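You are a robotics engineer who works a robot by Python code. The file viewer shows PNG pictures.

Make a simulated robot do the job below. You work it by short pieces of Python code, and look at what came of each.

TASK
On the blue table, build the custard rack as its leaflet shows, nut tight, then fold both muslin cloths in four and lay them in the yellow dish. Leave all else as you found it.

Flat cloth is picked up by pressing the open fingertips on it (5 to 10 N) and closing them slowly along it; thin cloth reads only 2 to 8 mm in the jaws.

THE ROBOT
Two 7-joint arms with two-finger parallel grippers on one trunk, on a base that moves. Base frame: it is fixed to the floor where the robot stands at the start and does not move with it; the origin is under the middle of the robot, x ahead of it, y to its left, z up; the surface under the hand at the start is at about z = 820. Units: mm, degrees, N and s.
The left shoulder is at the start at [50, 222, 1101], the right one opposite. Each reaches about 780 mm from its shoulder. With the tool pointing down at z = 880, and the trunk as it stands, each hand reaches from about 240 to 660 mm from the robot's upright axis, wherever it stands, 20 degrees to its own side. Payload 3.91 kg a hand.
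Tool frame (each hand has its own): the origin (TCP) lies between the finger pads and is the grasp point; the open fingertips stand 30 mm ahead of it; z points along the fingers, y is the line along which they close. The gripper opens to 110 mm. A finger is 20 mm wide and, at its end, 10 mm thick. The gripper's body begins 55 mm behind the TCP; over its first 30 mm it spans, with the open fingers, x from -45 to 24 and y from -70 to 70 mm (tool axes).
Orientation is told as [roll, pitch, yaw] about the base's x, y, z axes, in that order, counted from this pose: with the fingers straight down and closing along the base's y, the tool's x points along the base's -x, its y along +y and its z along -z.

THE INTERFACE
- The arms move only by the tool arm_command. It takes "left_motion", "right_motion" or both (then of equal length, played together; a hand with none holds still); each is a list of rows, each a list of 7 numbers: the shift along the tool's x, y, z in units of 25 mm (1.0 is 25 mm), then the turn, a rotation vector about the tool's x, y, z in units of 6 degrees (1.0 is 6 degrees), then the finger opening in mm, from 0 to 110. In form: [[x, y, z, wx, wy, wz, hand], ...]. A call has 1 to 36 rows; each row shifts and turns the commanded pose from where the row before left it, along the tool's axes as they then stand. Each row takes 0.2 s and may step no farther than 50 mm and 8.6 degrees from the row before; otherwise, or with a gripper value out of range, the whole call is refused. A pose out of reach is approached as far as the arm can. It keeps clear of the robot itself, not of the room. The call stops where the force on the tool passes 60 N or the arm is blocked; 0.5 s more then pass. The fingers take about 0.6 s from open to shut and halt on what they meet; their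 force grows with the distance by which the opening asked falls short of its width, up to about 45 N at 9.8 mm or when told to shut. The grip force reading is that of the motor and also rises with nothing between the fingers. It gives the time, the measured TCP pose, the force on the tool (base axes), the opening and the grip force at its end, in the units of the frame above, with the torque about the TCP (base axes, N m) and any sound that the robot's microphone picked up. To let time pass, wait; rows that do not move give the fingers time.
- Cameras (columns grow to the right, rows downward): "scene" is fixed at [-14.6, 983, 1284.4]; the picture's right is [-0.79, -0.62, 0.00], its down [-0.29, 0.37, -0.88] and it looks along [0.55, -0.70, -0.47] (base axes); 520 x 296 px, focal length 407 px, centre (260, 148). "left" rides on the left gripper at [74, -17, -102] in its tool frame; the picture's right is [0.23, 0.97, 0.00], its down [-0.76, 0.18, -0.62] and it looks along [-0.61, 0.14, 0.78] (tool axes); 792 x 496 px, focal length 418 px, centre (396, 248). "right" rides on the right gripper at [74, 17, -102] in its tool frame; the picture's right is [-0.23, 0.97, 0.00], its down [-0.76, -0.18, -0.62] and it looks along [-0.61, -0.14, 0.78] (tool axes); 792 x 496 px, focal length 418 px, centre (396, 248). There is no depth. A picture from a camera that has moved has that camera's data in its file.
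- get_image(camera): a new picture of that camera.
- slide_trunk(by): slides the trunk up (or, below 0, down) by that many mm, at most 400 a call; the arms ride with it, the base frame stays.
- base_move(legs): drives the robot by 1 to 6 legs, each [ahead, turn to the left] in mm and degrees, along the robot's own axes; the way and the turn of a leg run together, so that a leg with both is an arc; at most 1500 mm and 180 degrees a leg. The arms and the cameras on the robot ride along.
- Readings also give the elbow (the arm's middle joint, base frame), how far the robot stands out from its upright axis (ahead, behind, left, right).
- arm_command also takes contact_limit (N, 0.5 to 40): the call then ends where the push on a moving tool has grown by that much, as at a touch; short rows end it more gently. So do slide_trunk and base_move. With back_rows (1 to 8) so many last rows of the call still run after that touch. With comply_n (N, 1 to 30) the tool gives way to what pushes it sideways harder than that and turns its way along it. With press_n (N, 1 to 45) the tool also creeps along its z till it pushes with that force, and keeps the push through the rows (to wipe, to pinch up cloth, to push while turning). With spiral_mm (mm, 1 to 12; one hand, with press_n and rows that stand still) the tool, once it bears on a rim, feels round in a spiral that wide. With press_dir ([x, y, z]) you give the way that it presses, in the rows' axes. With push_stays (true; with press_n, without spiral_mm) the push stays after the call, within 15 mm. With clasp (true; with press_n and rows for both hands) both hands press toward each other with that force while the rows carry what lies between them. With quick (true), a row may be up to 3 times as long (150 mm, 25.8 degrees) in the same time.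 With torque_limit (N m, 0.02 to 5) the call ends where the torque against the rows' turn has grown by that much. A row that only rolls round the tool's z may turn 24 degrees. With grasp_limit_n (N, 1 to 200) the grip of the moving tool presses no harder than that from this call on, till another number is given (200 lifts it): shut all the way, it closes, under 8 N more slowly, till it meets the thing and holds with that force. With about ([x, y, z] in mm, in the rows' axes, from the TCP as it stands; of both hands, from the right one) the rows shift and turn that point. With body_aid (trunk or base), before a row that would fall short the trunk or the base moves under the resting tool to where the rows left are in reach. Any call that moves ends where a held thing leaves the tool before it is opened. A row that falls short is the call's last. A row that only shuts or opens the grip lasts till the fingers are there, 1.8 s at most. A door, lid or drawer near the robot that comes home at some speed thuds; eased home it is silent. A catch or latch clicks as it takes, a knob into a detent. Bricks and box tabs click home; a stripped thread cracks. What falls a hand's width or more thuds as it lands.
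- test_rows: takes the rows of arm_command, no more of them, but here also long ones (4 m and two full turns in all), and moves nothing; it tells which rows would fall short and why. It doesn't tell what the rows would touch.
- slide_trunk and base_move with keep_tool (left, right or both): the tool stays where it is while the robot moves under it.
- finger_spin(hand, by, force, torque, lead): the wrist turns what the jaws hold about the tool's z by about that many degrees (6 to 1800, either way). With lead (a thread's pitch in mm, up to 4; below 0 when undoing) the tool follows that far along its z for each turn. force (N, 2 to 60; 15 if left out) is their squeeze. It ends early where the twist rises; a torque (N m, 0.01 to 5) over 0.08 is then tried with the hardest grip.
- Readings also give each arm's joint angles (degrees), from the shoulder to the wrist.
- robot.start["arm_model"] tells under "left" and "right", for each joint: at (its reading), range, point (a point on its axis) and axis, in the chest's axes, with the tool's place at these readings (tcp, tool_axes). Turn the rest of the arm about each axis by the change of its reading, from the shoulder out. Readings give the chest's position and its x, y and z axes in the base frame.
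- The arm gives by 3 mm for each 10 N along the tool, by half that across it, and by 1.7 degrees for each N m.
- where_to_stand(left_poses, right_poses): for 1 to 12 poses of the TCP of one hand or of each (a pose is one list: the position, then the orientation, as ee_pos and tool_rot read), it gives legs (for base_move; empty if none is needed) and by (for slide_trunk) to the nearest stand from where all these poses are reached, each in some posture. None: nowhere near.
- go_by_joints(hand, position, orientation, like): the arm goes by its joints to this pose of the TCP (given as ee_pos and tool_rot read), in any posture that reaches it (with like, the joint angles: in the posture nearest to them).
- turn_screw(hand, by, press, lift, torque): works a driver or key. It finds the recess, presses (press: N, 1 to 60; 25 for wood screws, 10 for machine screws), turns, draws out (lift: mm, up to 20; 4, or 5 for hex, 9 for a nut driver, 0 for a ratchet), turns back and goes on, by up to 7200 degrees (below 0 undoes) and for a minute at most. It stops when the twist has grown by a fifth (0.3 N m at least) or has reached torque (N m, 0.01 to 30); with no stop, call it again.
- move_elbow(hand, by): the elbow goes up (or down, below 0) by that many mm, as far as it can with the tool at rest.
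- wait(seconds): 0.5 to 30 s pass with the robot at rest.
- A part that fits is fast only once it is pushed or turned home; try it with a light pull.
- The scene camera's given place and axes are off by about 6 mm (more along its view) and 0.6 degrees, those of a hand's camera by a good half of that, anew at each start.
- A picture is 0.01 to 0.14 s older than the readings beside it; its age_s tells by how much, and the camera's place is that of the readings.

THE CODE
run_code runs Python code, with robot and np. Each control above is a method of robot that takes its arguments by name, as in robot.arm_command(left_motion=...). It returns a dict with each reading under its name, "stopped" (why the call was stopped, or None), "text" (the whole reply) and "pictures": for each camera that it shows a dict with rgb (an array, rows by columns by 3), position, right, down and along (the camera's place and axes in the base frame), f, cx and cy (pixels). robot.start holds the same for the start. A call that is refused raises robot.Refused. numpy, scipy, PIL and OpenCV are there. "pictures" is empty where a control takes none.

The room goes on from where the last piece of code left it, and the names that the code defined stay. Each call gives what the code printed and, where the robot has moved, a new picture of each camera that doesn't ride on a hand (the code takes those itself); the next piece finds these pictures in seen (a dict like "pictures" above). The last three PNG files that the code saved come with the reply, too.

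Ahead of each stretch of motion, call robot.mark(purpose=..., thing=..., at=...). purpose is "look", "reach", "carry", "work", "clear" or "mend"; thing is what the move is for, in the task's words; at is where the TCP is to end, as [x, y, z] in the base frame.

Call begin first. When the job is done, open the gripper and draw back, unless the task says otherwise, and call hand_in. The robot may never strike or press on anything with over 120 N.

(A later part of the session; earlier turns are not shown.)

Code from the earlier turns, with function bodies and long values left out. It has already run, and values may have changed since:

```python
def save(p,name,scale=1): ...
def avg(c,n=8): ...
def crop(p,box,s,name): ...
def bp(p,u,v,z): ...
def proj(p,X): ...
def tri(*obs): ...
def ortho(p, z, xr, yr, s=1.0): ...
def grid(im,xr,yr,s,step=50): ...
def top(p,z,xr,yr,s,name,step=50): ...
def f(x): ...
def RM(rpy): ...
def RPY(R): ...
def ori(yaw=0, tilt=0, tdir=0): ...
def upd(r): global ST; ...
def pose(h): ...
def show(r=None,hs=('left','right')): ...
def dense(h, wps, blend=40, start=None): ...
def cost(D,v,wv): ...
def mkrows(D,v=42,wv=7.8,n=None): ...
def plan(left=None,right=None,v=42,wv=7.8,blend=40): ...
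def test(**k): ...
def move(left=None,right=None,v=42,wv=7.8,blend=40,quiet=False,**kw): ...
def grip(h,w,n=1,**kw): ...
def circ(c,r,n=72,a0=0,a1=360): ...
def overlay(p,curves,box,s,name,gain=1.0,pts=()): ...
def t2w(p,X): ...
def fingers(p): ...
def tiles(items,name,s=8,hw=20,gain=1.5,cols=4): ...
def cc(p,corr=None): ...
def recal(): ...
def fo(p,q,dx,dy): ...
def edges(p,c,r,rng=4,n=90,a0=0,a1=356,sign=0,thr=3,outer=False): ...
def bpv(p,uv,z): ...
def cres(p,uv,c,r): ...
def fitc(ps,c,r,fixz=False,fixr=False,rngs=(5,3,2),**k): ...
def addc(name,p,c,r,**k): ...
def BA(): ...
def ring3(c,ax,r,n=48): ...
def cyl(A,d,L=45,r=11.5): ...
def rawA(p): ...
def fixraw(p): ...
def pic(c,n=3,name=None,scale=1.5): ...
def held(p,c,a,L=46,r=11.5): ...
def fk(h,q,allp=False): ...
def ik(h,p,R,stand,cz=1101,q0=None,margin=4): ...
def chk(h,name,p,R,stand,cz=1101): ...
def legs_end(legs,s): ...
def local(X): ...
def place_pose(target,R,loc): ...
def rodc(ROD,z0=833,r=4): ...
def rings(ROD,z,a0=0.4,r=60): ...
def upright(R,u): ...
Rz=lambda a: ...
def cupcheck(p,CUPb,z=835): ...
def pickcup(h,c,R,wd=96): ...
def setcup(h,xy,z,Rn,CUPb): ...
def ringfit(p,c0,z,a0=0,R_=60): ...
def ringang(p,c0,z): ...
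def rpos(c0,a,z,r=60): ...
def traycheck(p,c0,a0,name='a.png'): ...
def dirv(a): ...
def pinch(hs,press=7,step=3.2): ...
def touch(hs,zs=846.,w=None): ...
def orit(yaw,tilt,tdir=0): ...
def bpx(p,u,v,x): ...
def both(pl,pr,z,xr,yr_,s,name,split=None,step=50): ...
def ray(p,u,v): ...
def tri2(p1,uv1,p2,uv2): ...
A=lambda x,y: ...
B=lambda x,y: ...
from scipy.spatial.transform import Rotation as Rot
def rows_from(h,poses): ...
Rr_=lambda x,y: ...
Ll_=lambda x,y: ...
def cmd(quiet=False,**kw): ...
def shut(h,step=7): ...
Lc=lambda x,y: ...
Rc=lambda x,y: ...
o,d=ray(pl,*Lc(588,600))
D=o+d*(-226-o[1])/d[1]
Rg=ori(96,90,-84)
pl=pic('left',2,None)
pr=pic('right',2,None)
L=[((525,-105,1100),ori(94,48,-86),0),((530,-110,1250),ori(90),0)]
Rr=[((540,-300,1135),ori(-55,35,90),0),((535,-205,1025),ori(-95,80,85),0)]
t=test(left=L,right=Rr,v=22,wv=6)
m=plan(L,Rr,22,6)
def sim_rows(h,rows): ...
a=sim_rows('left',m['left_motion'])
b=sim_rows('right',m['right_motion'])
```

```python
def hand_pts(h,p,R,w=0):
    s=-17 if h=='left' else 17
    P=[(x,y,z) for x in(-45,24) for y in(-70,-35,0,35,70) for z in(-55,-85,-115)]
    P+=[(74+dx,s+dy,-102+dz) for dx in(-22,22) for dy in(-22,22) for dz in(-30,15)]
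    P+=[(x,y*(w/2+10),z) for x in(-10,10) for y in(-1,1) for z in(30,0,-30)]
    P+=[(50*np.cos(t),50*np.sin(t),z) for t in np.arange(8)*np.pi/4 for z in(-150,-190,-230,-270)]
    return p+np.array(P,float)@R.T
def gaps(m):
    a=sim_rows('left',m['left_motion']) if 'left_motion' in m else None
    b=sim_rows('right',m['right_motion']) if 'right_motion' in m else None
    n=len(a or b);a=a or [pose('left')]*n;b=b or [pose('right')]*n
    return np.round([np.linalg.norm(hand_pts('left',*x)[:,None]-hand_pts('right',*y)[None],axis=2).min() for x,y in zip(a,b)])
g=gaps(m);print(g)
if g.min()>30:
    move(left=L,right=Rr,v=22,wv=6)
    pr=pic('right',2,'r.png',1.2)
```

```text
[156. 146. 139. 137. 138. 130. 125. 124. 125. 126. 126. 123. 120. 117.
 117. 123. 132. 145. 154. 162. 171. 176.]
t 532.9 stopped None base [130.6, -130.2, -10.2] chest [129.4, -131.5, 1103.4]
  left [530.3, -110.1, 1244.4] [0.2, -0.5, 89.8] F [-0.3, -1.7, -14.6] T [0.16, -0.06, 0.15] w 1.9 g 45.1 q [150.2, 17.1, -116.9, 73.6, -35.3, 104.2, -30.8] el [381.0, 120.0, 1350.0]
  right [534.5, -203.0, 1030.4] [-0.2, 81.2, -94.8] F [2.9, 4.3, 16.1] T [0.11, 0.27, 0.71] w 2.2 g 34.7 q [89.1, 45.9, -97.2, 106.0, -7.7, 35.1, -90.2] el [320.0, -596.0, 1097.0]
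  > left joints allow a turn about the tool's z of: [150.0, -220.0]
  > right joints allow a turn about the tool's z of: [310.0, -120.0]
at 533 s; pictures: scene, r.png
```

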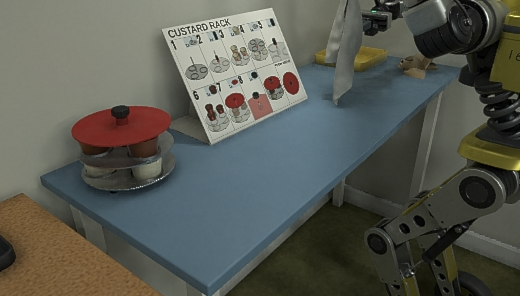

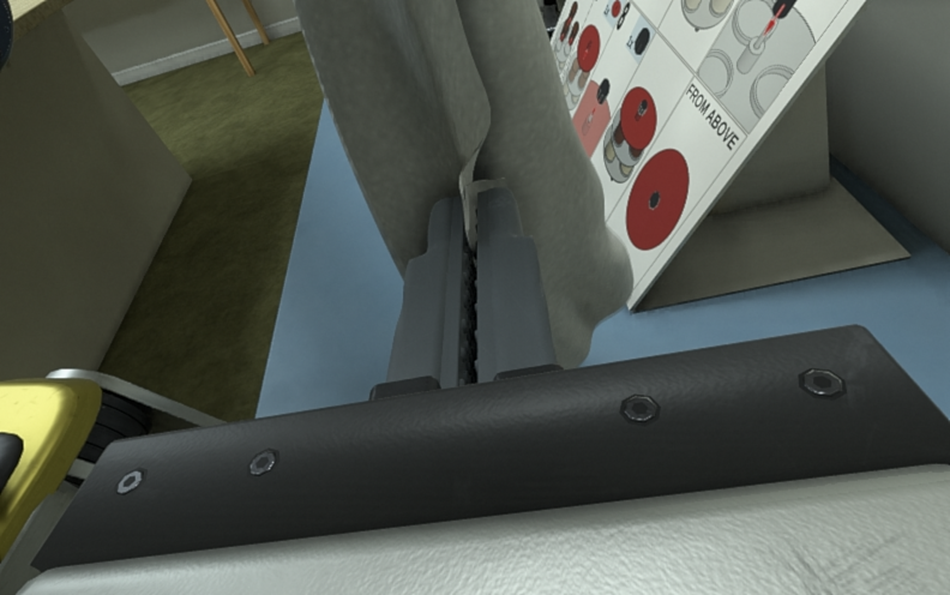

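```python
robot.mark(purpose='mend',thing='white muslin cloth',at=[535,-260,965])
cmd(right_motion=[[0.25,0,0,0,0,0,0],[0,0,0,0,0,0,24]],quiet=True)
move(right=[((535,-250,1020),ori(-93,85,87),34),((535,-265,965),ori(-90,90,90),34)],v=22)
upd(robot.wait(seconds=1.5))
pr=pic('right',3,None);crop(pr,(230,0,560,310),3,'r.png')
pl=pic('left',3,None);crop(pl,(250,0,560,260),3,'l.png')
ps=pic('scene',4,None);crop(ps,(280,0,440,130),6,'s.png')
```

```text
t 535.9 stopped None base [130.6, -130.2, -10.2] chest [129.4, -131.5, 1103.7]
  right [533.9, -265.5, 965.4] [48.5, 89.7, -41.6] F [2.7, 2.3, 2.0] T [-0.31, 0.28, 0.72] w 34.3 g 0.0 q [74.4, 49.1, -94.4, 93.9, -0.8, 54.9, -108.9] el [299.0, -604.0, 1046.0]
  > right joints allow a turn about the tool's z of: [310.0, -100.0]
at 539 s; pictures: scene, r.png, l.png, s.png
```

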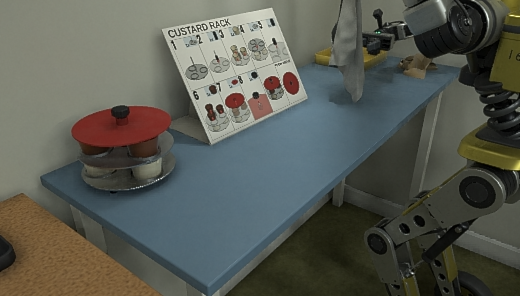

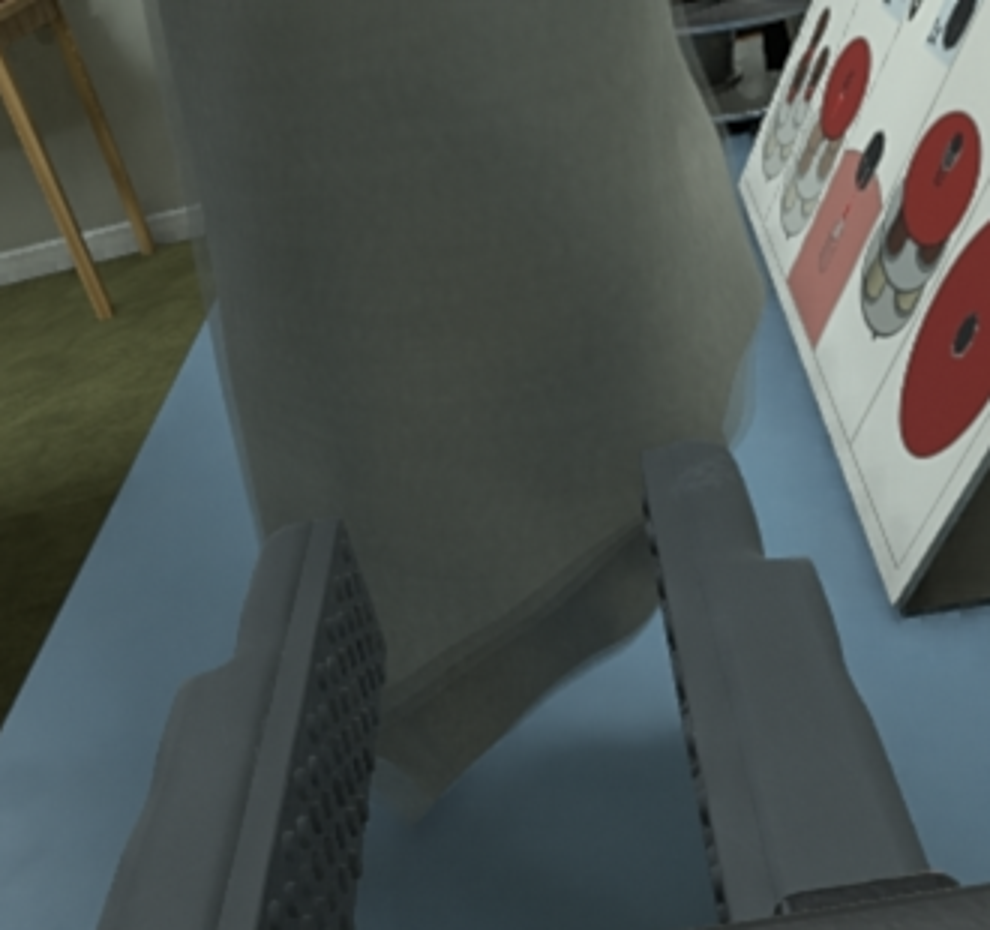

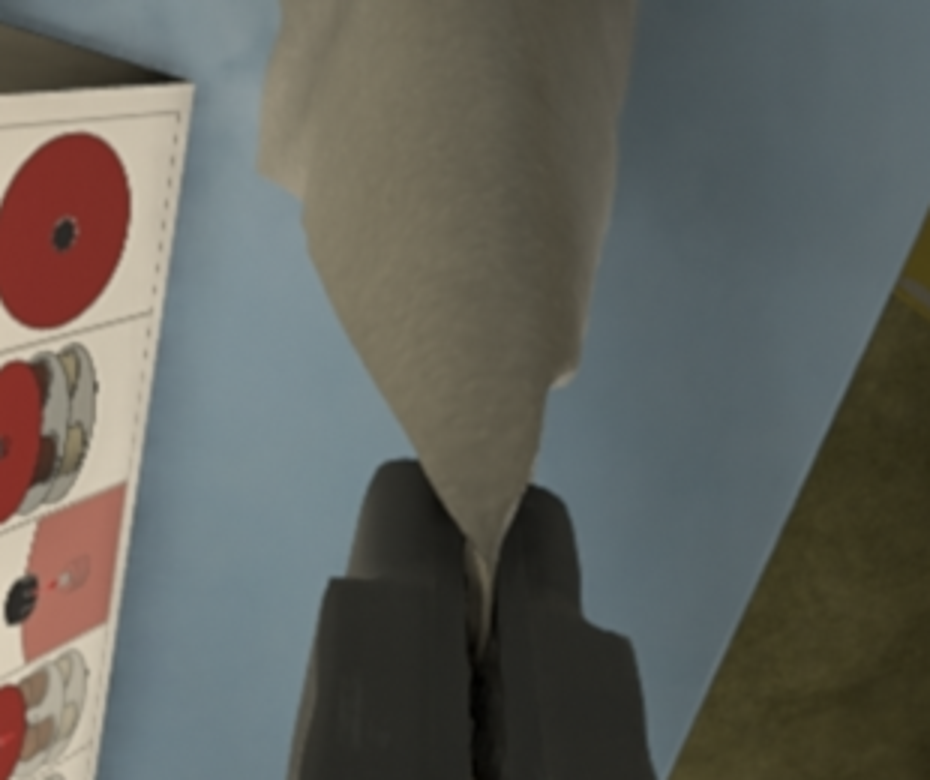

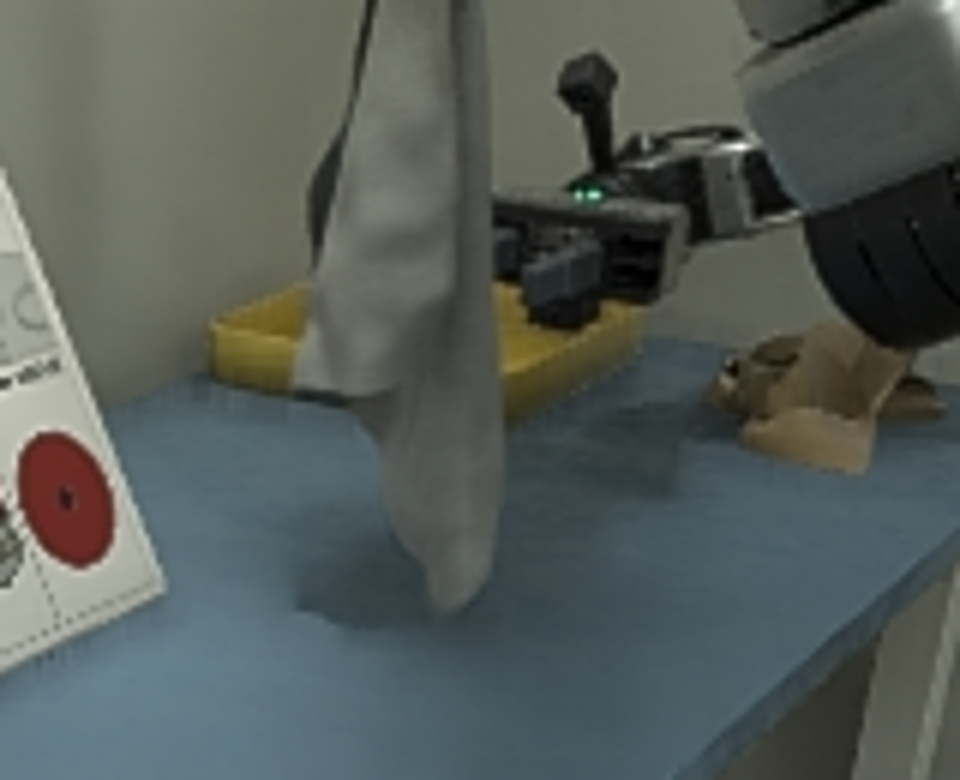

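```python
for y in (-140,-165,-190):
    o,d=ray(pr,230+305/3,755/3);print(o+d*(y-o[1])/d[1])
robot.mark(purpose='mend',thing='white muslin cloth',at=[535,-255,945])
move(left=[((525,-105,1255),ori(170),0)],right=[((535,-262,945),ori(-90,90,90),40)],v=20,wv=5)
upd(robot.wait(seconds=2))
pr=pic('right',2,None);crop(pr,(230,0,560,310),3,'r.png')
pl=pic('left',2,None);crop(pl,(250,0,560,260),3,'l.png')
ps=pic('scene',4,None);crop(ps,(280,0,440,130),6,'s.png')
```

```text
[ 465.2 -140.   869.9]
[ 474.6 -165.   888.7]
[ 484.  -190.   907.4]
t 543.5 stopped None base [130.6, -130.2, -10.2] chest [129.4, -131.5, 1104.1]
  left [525.5, -105.4, 1254.8] [0.0, 0.0, 170.2] F [-1.0, 0.4, -1.4] T [0.14, -0.18, 0.06] w 1.9 g 45.0 q [153.7, 16.5, -120.9, 73.3, -31.8, 103.8, 47.2] el [367.0, 120.0, 1360.0]
  right [535.9, -262.1, 945.6] [-145.8, 89.8, 124.1] F [3.4, 2.3, 3.7] T [-0.68, 0.2, 0.62] w 40.2 g 0.1 q [71.6, 47.3, -94.2, 91.4, -1.0, 55.5, -111.0] el [303.0, -598.0, 1034.0]
  > left joints allow a turn about the tool's z of: [230.0, -140.0]
  > right joints allow a turn about the tool's z of: [310.0, -100.0]
at 546 s; pictures: scene, r.png, l.png, s.png
```

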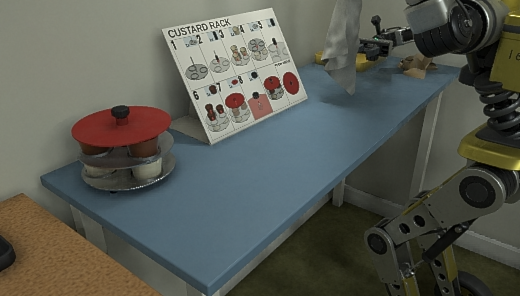

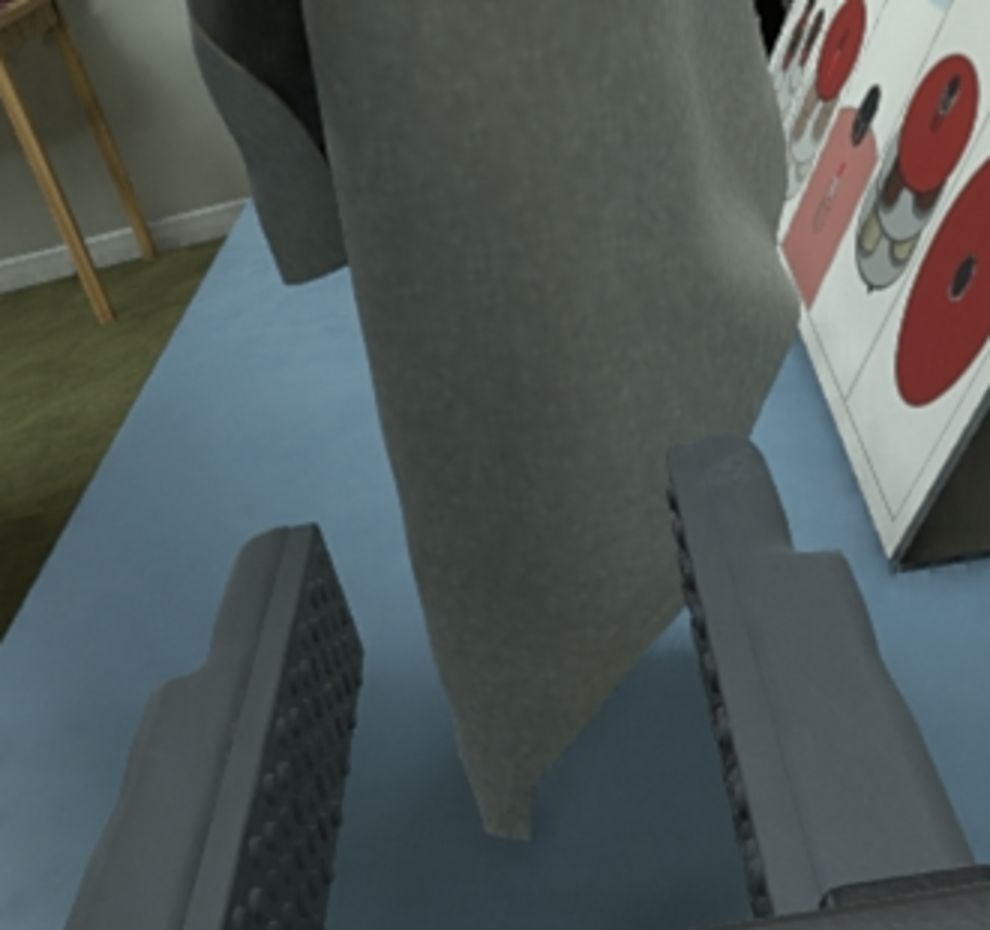

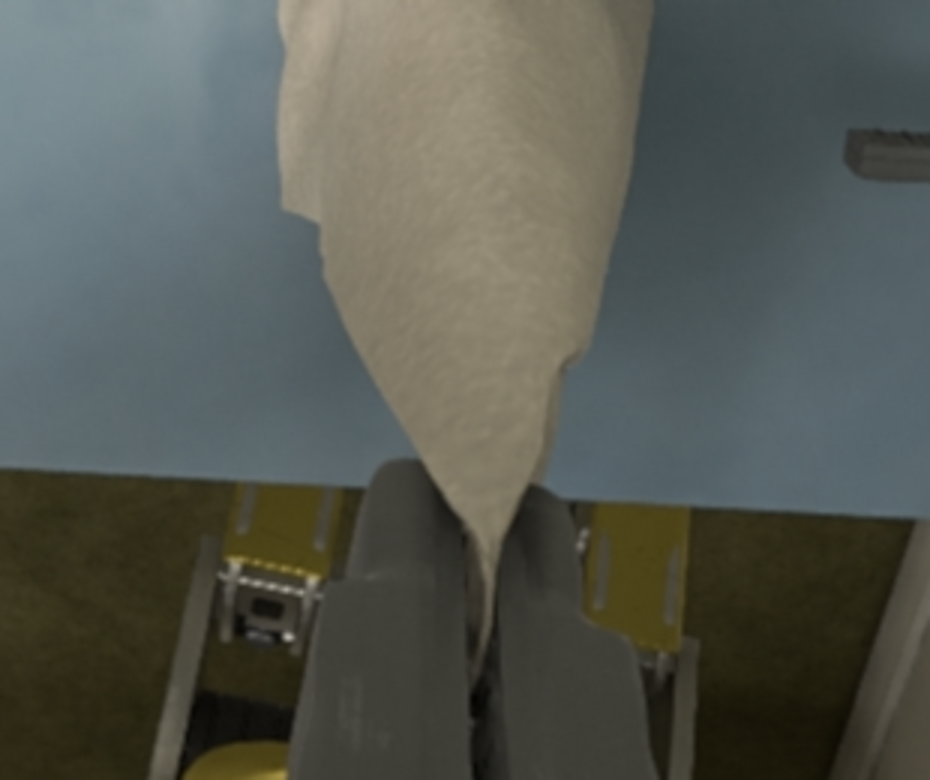

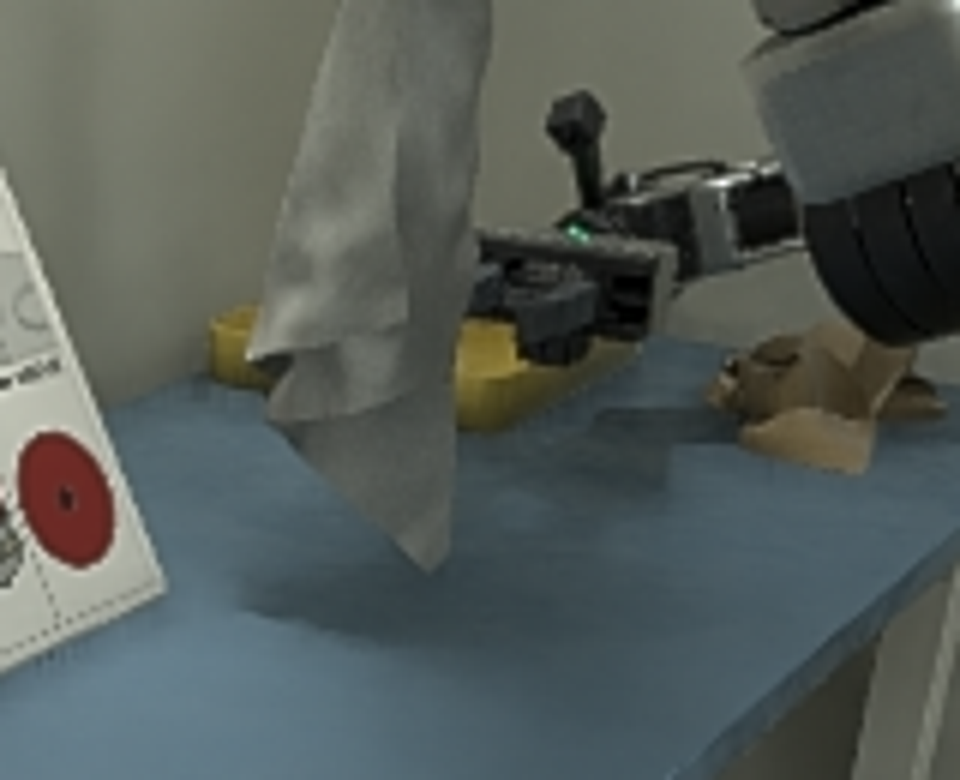

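```python
Rc=lambda x,y:(230+x/3,y/3); Lc=lambda x,y:(250+x/3,y/3); Sc=lambda x,y:(280+x/6,y/6)
for n,o in [('low',[(pr,*Rc(510,838)),(ps,*Sc(430,572))]),('a',[(pr,*Rc(288,283)),(ps,*Sc(408,325))]),('a2',[(pr,*Rc(288,283)),(pl,*Lc(285,208))]),('a3',[(ps,*Sc(408,325)),(pl,*Lc(285,208))]),('b',[(pr,*Rc(798,315)),(ps,*Sc(270,420))]),('a4',[(pr,*Rc(288,283)),(ps,*Sc(250,358))]),('a5',[(pl,*Lc(285,208)),(ps,*Sc(250,358))])]:
    print(n,tri(*o))
crop(pic('scene',8,None),(310,0,375,100),11,'s.png')
```

```text
low (array([ 511. , -152.4,  829.8]), [np.float64(0.20209435514591972), np.float64(0.2020943551458933)])
a (array([ 510.4, -127. ,  960. ]), [np.float64(14.729937346958051), np.float64(14.729937346957989)])
a2 (array([479.6, -56.3, 933.4]), [np.float64(0.09656638210704976), np.float64(0.09656638210712112)])
a3 (array([493.7, -61.3, 983.1]), [np.float64(0.10596679854627267), np.float64(0.10596679854643362)])
b (array([ 589.3, -103.3,  912.9]), [np.float64(4.305636860314205), np.float64(4.305636860314176)])
a4 (array([512.5, -26.7, 949. ]), [np.float64(43.86021815712134), np.float64(43.860218157121224)])
a5 (array([523.5, -41.5, 972.8]), [np.float64(36.972339210327895), np.float64(36.97233921032785)])
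at 546 s; pictures: s.png
```

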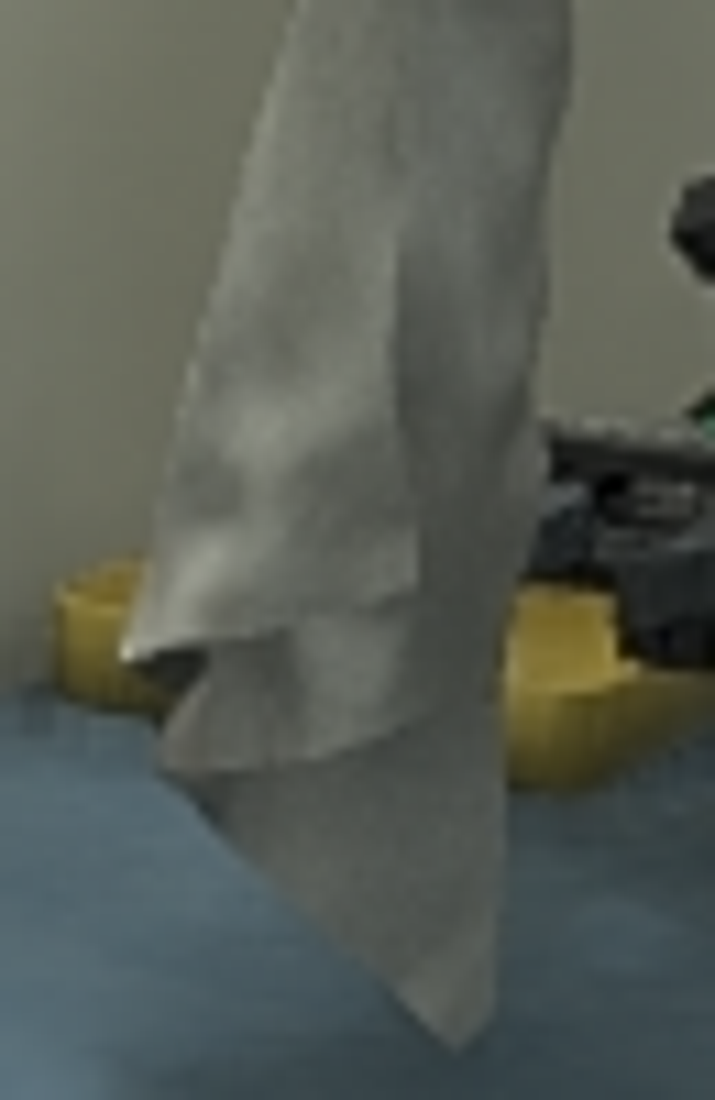

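```python
robot.mark(purpose='mend',thing='white muslin cloth',at=[570,-105,1255])
L=[((570,-105,1255),ori(245),0)]
t=test(left=L,v=20,wv=4.5);print(t['text'][-200:])
if 'every row' in t['text']:
    move(left=L,v=20,wv=4.5)
    upd(robot.wait(seconds=2))
pr=pic('right',2,None);crop(pr,(230,0,560,310),3,'r.png')
pl=pic('left',2,None);crop(pl,(250,0,560,260),3,'l.png')
ps=pic('scene',6,None);crop(ps,(300,0,375,100),10,'s.png')
```

```text
18 rows: every row is in reach
every row is in reach
t 549.5 stopped None base [130.6, -130.2, -10.2] chest [129.4, -131.5, 1103.6]
  left [570.0, -104.8, 1254.9] [-0.2, -0.3, -114.9] F [1.0, 2.3, -1.4] T [-0.14, 0.12, 0.07] w 1.9 g 45.2 q [150.6, 11.3, -128.1, 61.7, -30.2, 104.9, 113.0] el [379.0, 92.0, 1355.0]
  > left joints allow a turn about the tool's z of: [290.0, -70.0]
at 552 s; pictures: scene, r.png, l.png, s.png
```

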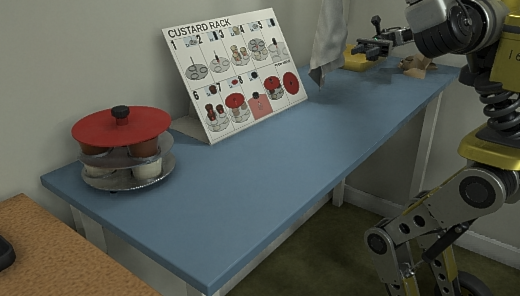

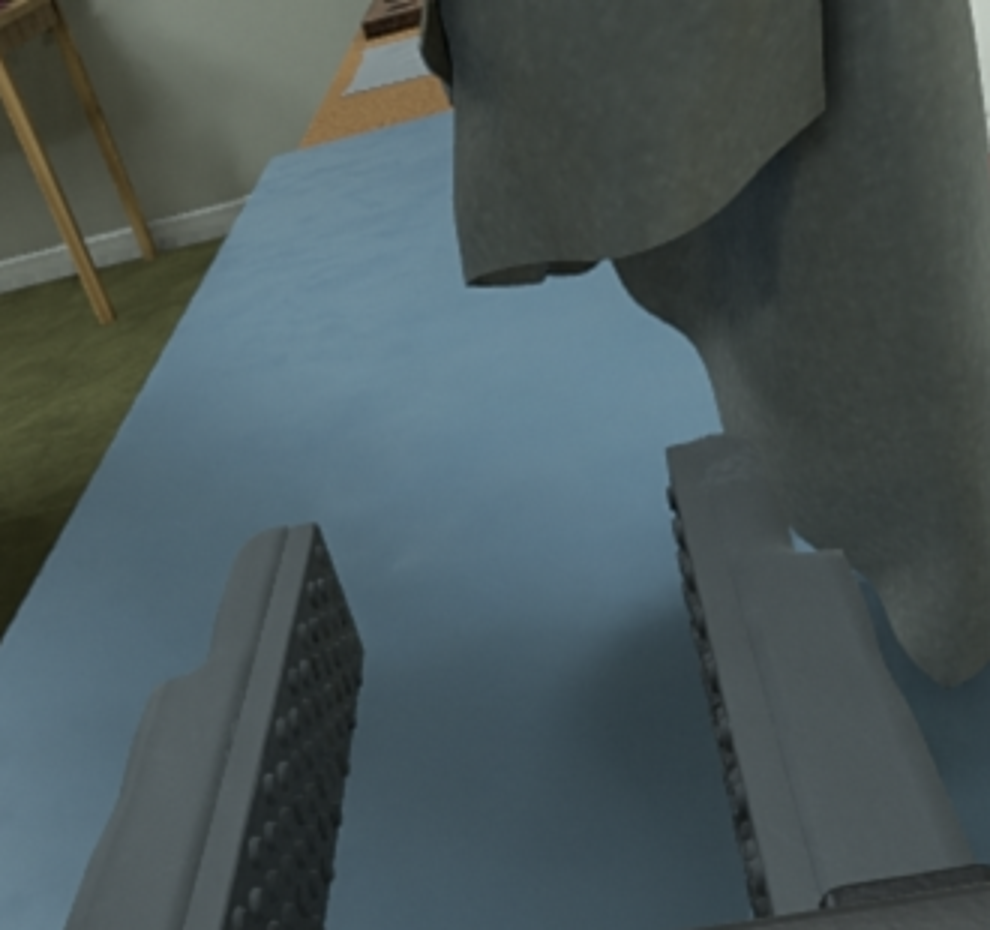

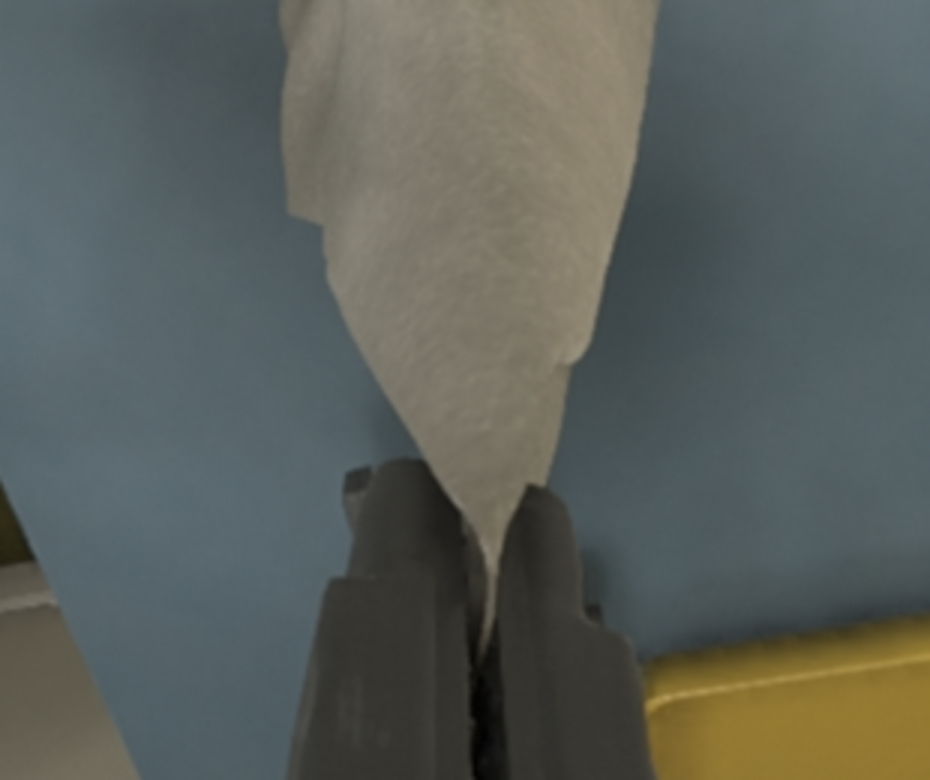

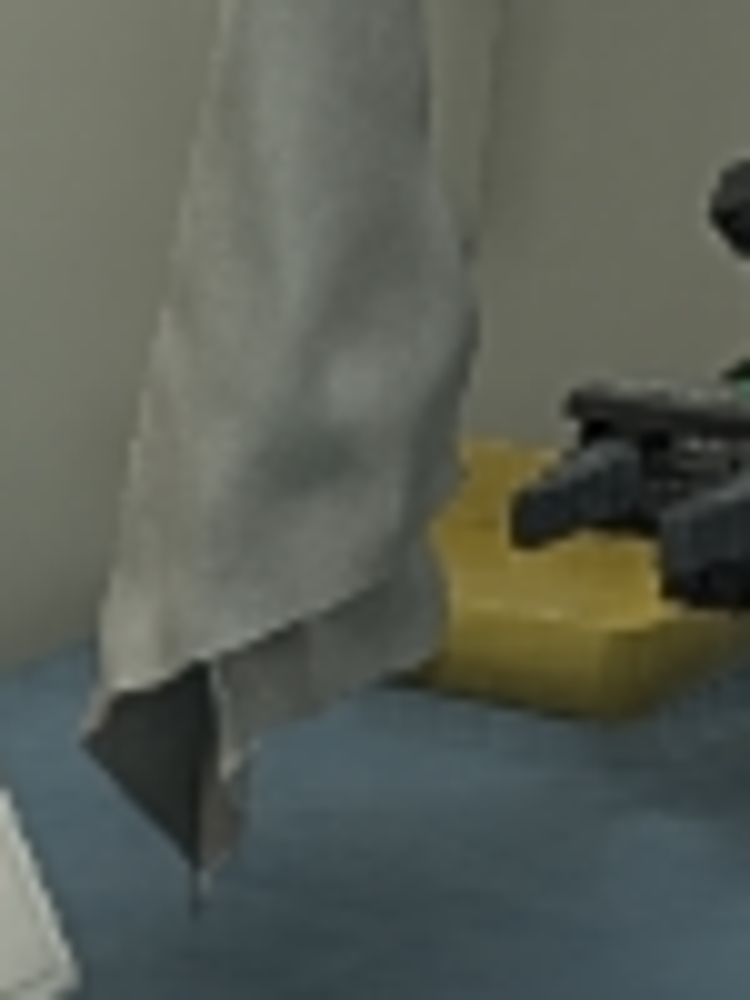

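```python
pr_a=pr
robot.mark(purpose='reach',thing='white muslin cloth',at=[505,-215,1000])
Rr=[((500,-215,1005),ori(-100,96,80),34)]
t=test(right=Rr,v=20,wv=4.5);print(t['text'][-200:])
if 'every row' in t['text']: move(right=Rr,v=20,wv=4.5)
pr=pic('right',3,None);crop(pr,(230,0,560,310),4,'r.png')
```

```text
6 rows: every row is in reach
every row is in reach
t 553.3 stopped None base [130.6, -130.2, -10.2] chest [129.4, -131.5, 1103.6]
  right [499.4, -215.6, 1004.8] [178.0, 84.5, 78.4] F [3.2, 2.4, 1.1] T [-0.4, 0.07, 0.51] w 34.3 g 0.1 q [67.4, 52.9, -86.2, 114.1, 5.1, 31.5, -114.1] el [276.0, -613.0, 1030.0]
  > right joints allow a turn about the tool's z of: [330.0, -110.0]
at 553 s; pictures: scene, r.png
```

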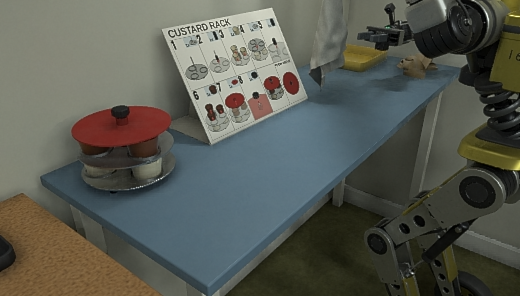

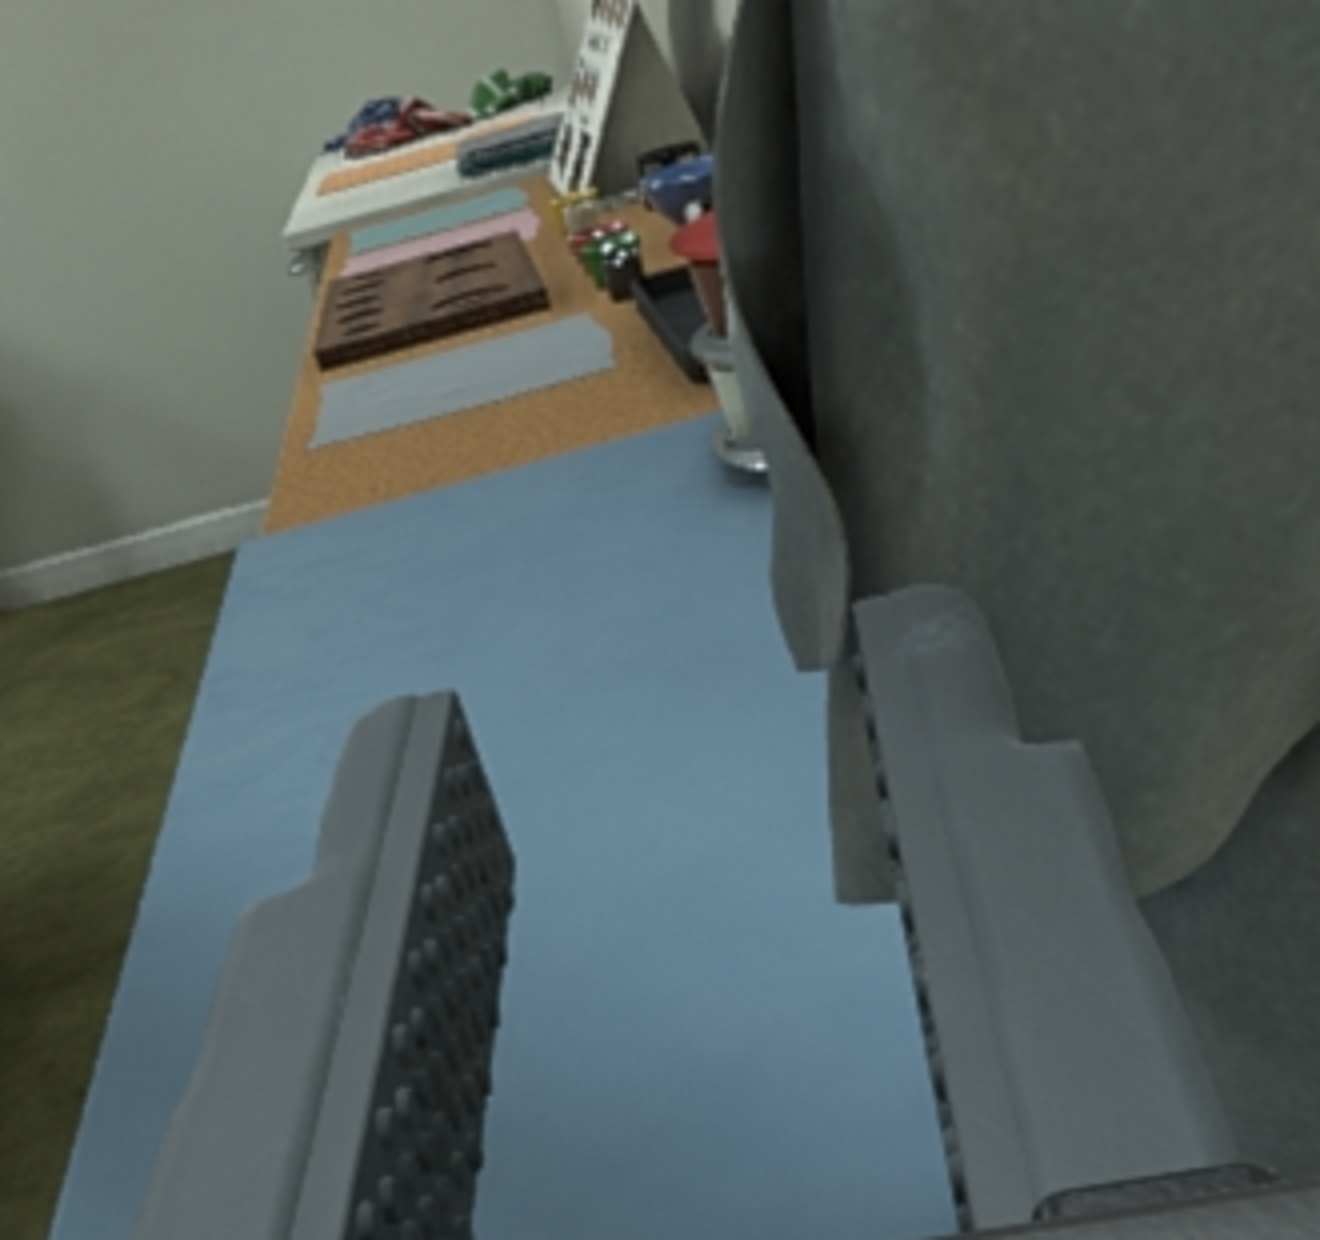

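```python
R4=lambda x,y:(230+x/4,y/4)
for n,a,b in [('innerfold',(836,902),(466,286)),('c',(800,668),(440,80)),('c2',(828,668),(452,105)),('bulge',(772,580),(420,45))]:
    print(n,tri((pr,*R4(*a)),(pr_a,*Rc(*b))))
Sc=lambda x,y:(300+x/10,y/10)
for a,b in [((828,668),(460,480)),((800,668),(460,480)),((720,200),(478,310)),((836,902),(443,645))]:
    print(a,tri((pr,*R4(*a)),(ps,*Sc(*b))))
for uv in [(740,0),(795,0),(720,200),(803,200),(740,340),(810,340),(830,490),(848,570),(828,668)]:
    o,d=ray(pr,*R4(*uv))
    print(uv,[ (np.round(o+d*(y-o[1])/d[1]),np.round((proj(ps,o+d*(y-o[1])/d[1])[0]-[300,0])*10)) for y in (-150,-130,-110)])
crop(pr_a,(350,0,420,110),8,'r.png')
```

```text
innerfold (array([ 526.7, -102. ,  937.4]), [np.float64(0.6728804221955506), np.float64(0.6728804221953528)])
c (array([529.8, -93.9, 973.6]), [np.float64(0.23073465670185403), np.float64(0.2307346567018946)])
c2 (array([532.6, -93. , 970.3]), [np.float64(2.046928889382462), np.float64(2.0469288893825395)])
bulge (array([528.3, -79.2, 980.3]), [np.float64(2.66468350316292), np.float64(2.6646835031629394)])
(828, 668) (array([ 530. , -119.6,  983.2]), [np.float64(0.3043431373415155), np.float64(0.30434313734143476)])
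(800, 668) (array([ 527.5, -116.2,  983.6]), [np.float64(1.2775102126212081), np.float64(1.2775102126211855)])
(720, 200) (array([ 527. , -111.1, 1037.4]), [np.float64(3.016631744414091), np.float64(3.0166317444139885)])
(836, 902) (array([ 525.3, -105.6,  938.8]), [np.float64(1.7446861683089667), np.float64(1.7446861683087533)])
(740, 0) [(array([ 528., -150., 1061.]), array([541., 194.])), (array([ 532., -130., 1060.]), array([498., 207.])), (array([ 535., -110., 1059.]), array([454., 219.]))]
(795, 0) [(array([ 533., -150., 1060.]), array([525., 197.])), (array([ 537., -130., 1059.]), array([480., 209.])), (array([ 541., -110., 1058.]), array([434., 222.]))]
(720, 200) [(array([ 523., -150., 1045.]), array([552., 252.])), (array([ 526., -130., 1043.]), array([510., 272.])), (array([ 529., -110., 1040.]), array([468., 291.]))]
(803, 200) [(array([ 531., -150., 1043.]), array([526., 256.])), (array([ 535., -130., 1040.]), array([482., 275.])), (array([ 538., -110., 1037.]), array([437., 295.]))]
(740, 340) [(array([ 522., -150., 1032.]), array([549., 298.])), (array([ 525., -130., 1028.]), array([507., 323.])), (array([ 528., -110., 1024.]), array([465., 348.]))]
(810, 340) [(array([ 529., -150., 1030.]), array([527., 301.])), (array([ 533., -130., 1026.]), array([483., 326.])), (array([ 536., -110., 1022.]), array([438., 352.]))]
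(830, 490) [(array([ 529., -150., 1015.]), array([523., 354.])), (array([ 532., -130., 1009.]), array([479., 385.])), (array([ 536., -110., 1003.]), array([434., 417.]))]
(848, 570) [(array([ 529., -150., 1006.]), array([519., 384.])), (array([ 533., -130.,  999.]), array([474., 419.])), (array([ 536., -110.,  992.]), array([429., 455.]))]
(828, 668) [(array([ 525., -150.,  996.]), array([528., 421.])), (array([ 528., -130.,  987.]), array([484., 461.])), (array([ 531., -110.,  979.]), array([440., 501.]))]
at 553 s; pictures: r.png
```

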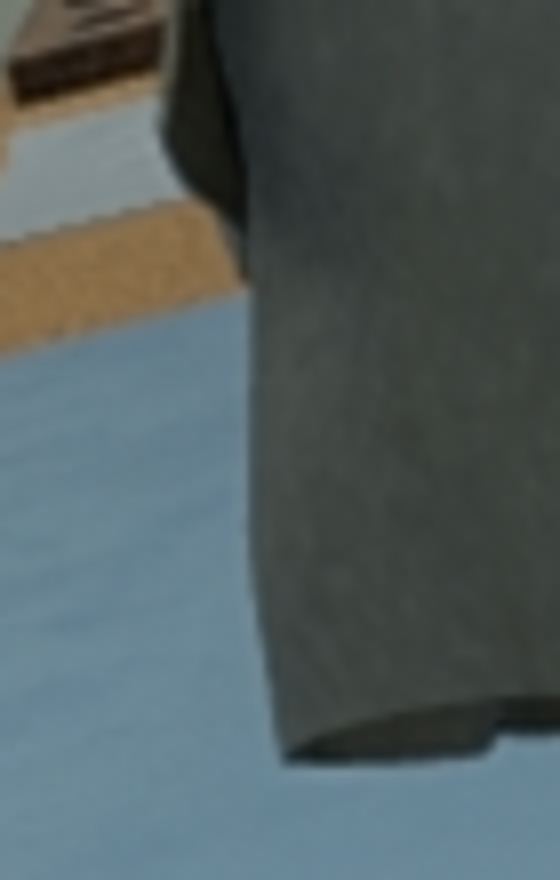

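```python
Rg=ori(-100,90,80);zt=Rg[:,2]
tip=np.array([517.5,-112,1036.])
robot.mark(purpose='reach',thing='white muslin cloth',at=[518,-112,1005])
move(right=[(tip-zt*(30+16),Rg,24)],v=16,wv=4)
pr=pic('right',3,None);crop(pr,(300,40,500,260),5,'r.png')
```

```text
t 554.9 stopped None base [130.6, -130.2, -10.2] chest [129.4, -131.5, 1103.4]
  right [509.6, -156.7, 1036.1] [165.2, 89.6, 65.1] F [2.5, 1.2, 1.5] T [-0.36, 0.0, 0.19] w 23.2 g 0.1 q [80.0, 43.8, -92.0, 115.8, 5.6, 18.5, -106.9] el [325.0, -588.0, 1063.0]
  > right joints allow a turn about the tool's z of: [330.0, -130.0]
at 555 s; pictures: scene, r.png
```

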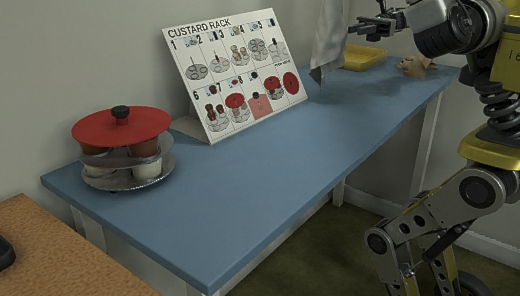

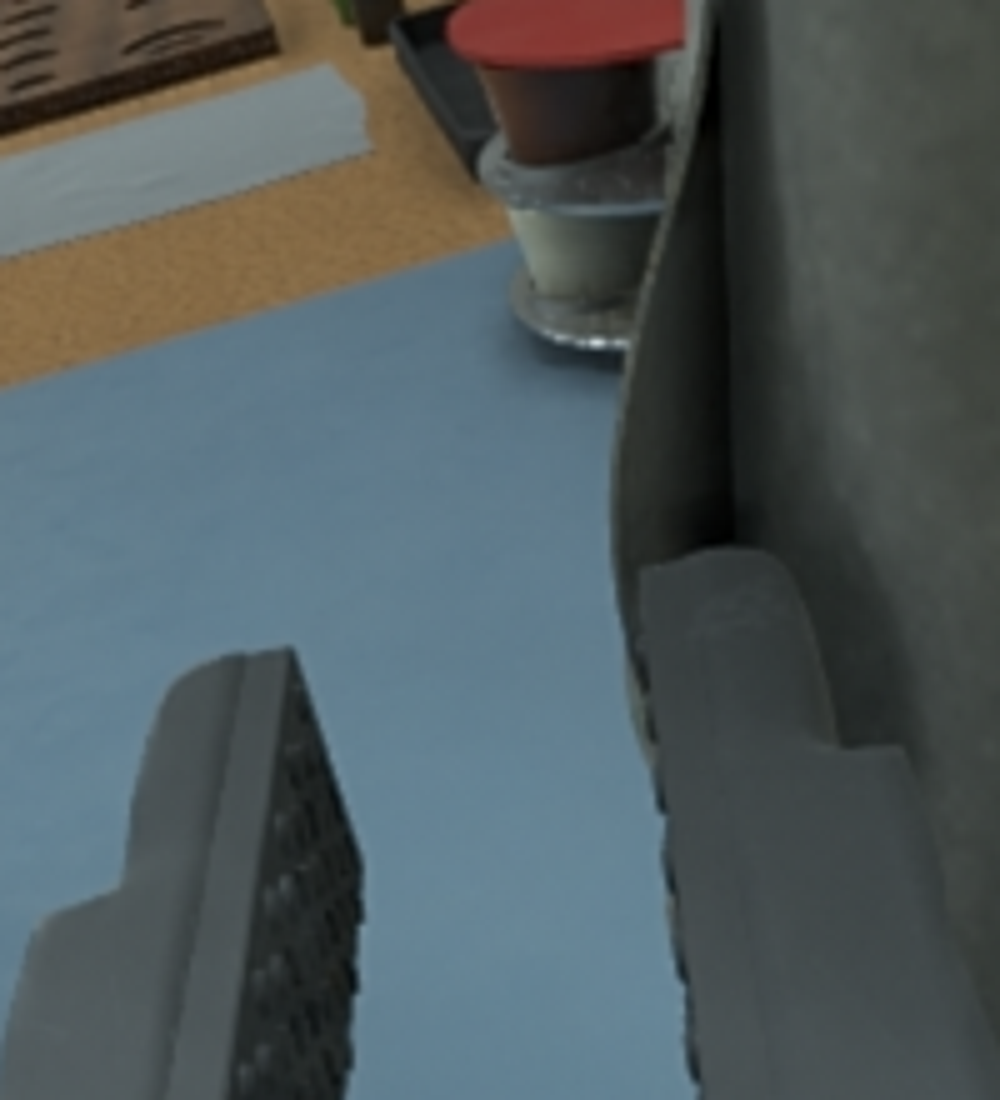

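```python
tip=np.array([520,-112,1040.])
move(right=[(tip-zt*(30+5),Rg,24),(tip+zt*(-30+16)+[-2,0,0],Rg,24),(tip+zt*(-30+27)+[-6,0,-6],Rg,24)],v=8,wv=4)
pr=pic('right',2,None);crop(pr,(280,0,520,280),4,'r.png')
ps=pic('scene',4,None);crop(ps,(300,0,375,100),10,'s.png')
```

```text
t 556.8 stopped None base [130.6, -130.2, -10.2] chest [129.5, -131.4, 1103.4]
  right [513.8, -114.6, 1033.9] [-97.0, 89.7, 162.9] F [2.7, 1.5, 2.0] T [-0.28, 0.16, 0.59] w 23.2 g 0.1 q [79.1, 36.0, -91.3, 113.7, 4.8, 12.6, -106.1] el [354.0, -560.0, 1055.0]
  > right joints allow a turn about the tool's z of: [330.0, -130.0]
at 558 s; pictures: scene, r.png, s.png
```

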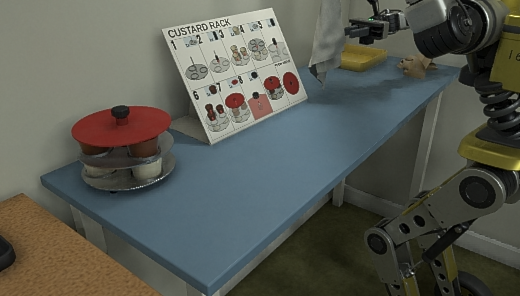

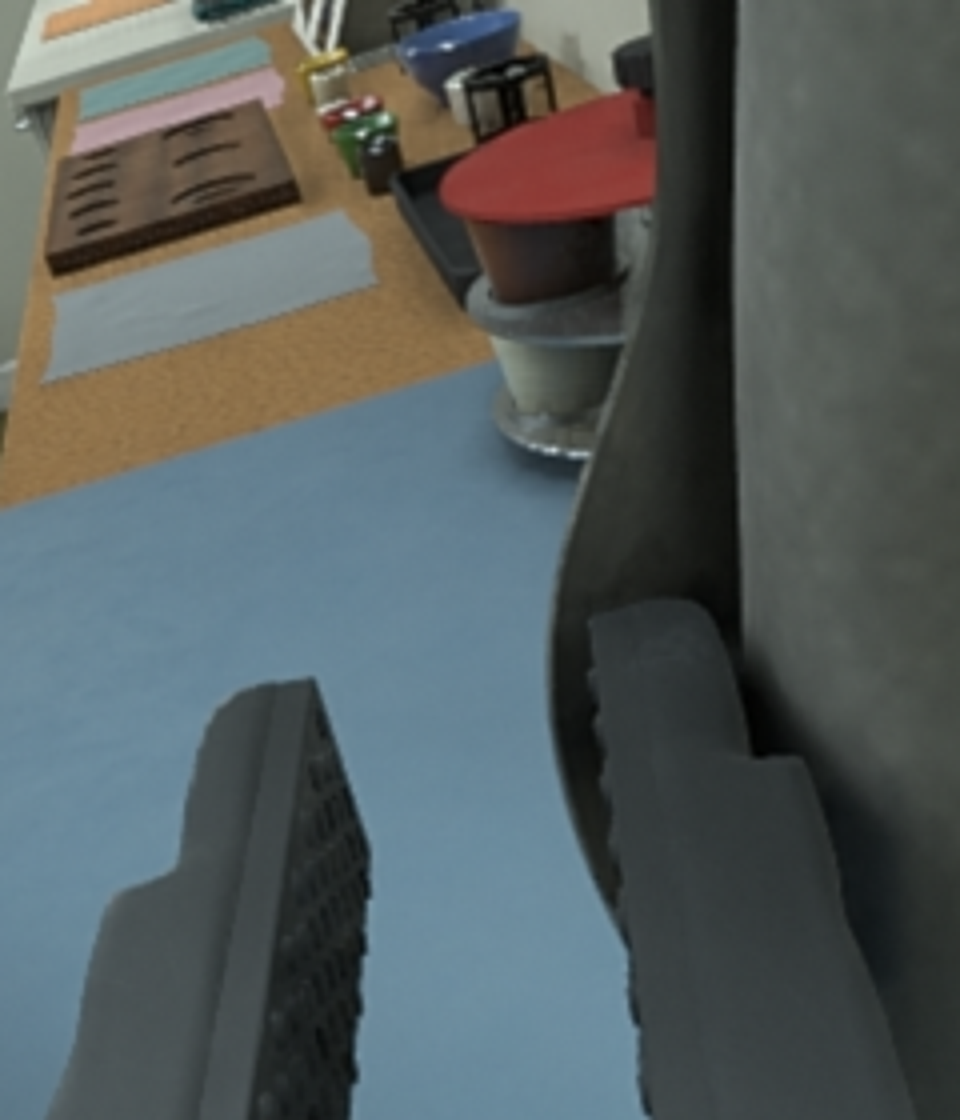

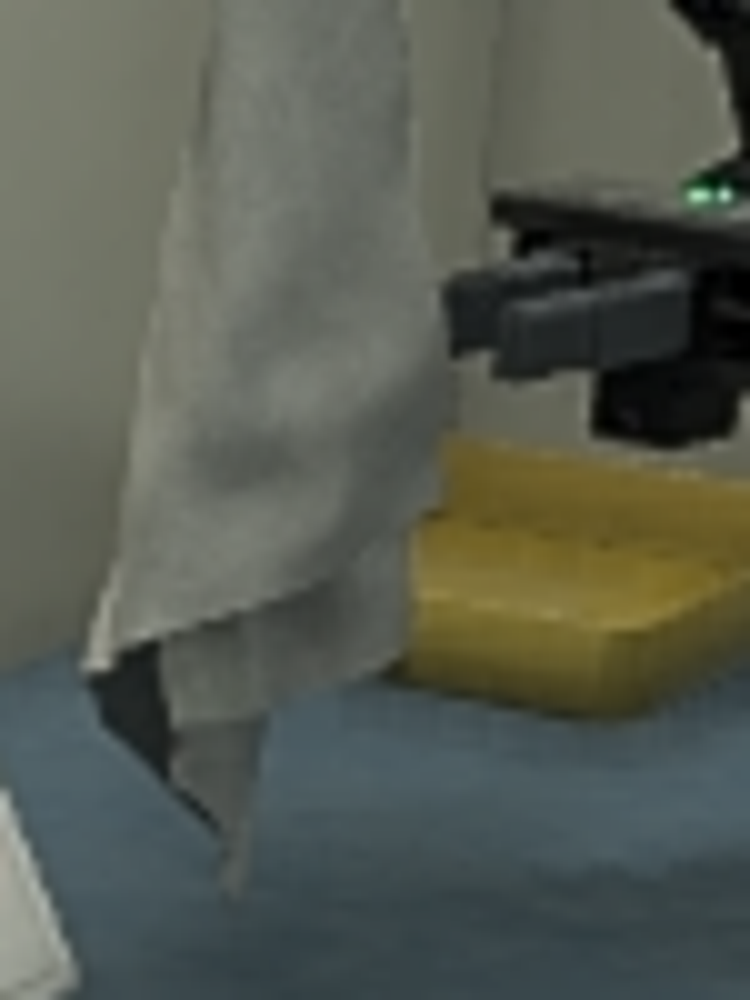

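```python
move(right=[((508,-103,1022),Rg,24),((506,-101,998),Rg,24)],v=8,wv=4)
pr=pic('right',2,None);crop(pr,(280,40,520,310),4,'r.png')
ps=pic('scene',4,None);crop(ps,(300,0,375,100),10,'s.png')
```

```text
t 559.2 stopped None base [130.6, -130.2, -10.2] chest [129.4, -131.5, 1103.4]
  right [506.0, -101.1, 999.0] [29.9, 89.7, -70.1] F [2.7, 3.3, 3.5] T [-0.47, 0.3, 0.46] w 23.2 g 0.0 q [72.6, 33.8, -90.8, 112.8, 1.7, 11.3, -109.7] el [354.0, -550.0, 1026.0]
  > right joints allow a turn about the tool's z of: [340.0, -120.0]
at 559 s; pictures: scene, r.png, s.png
```

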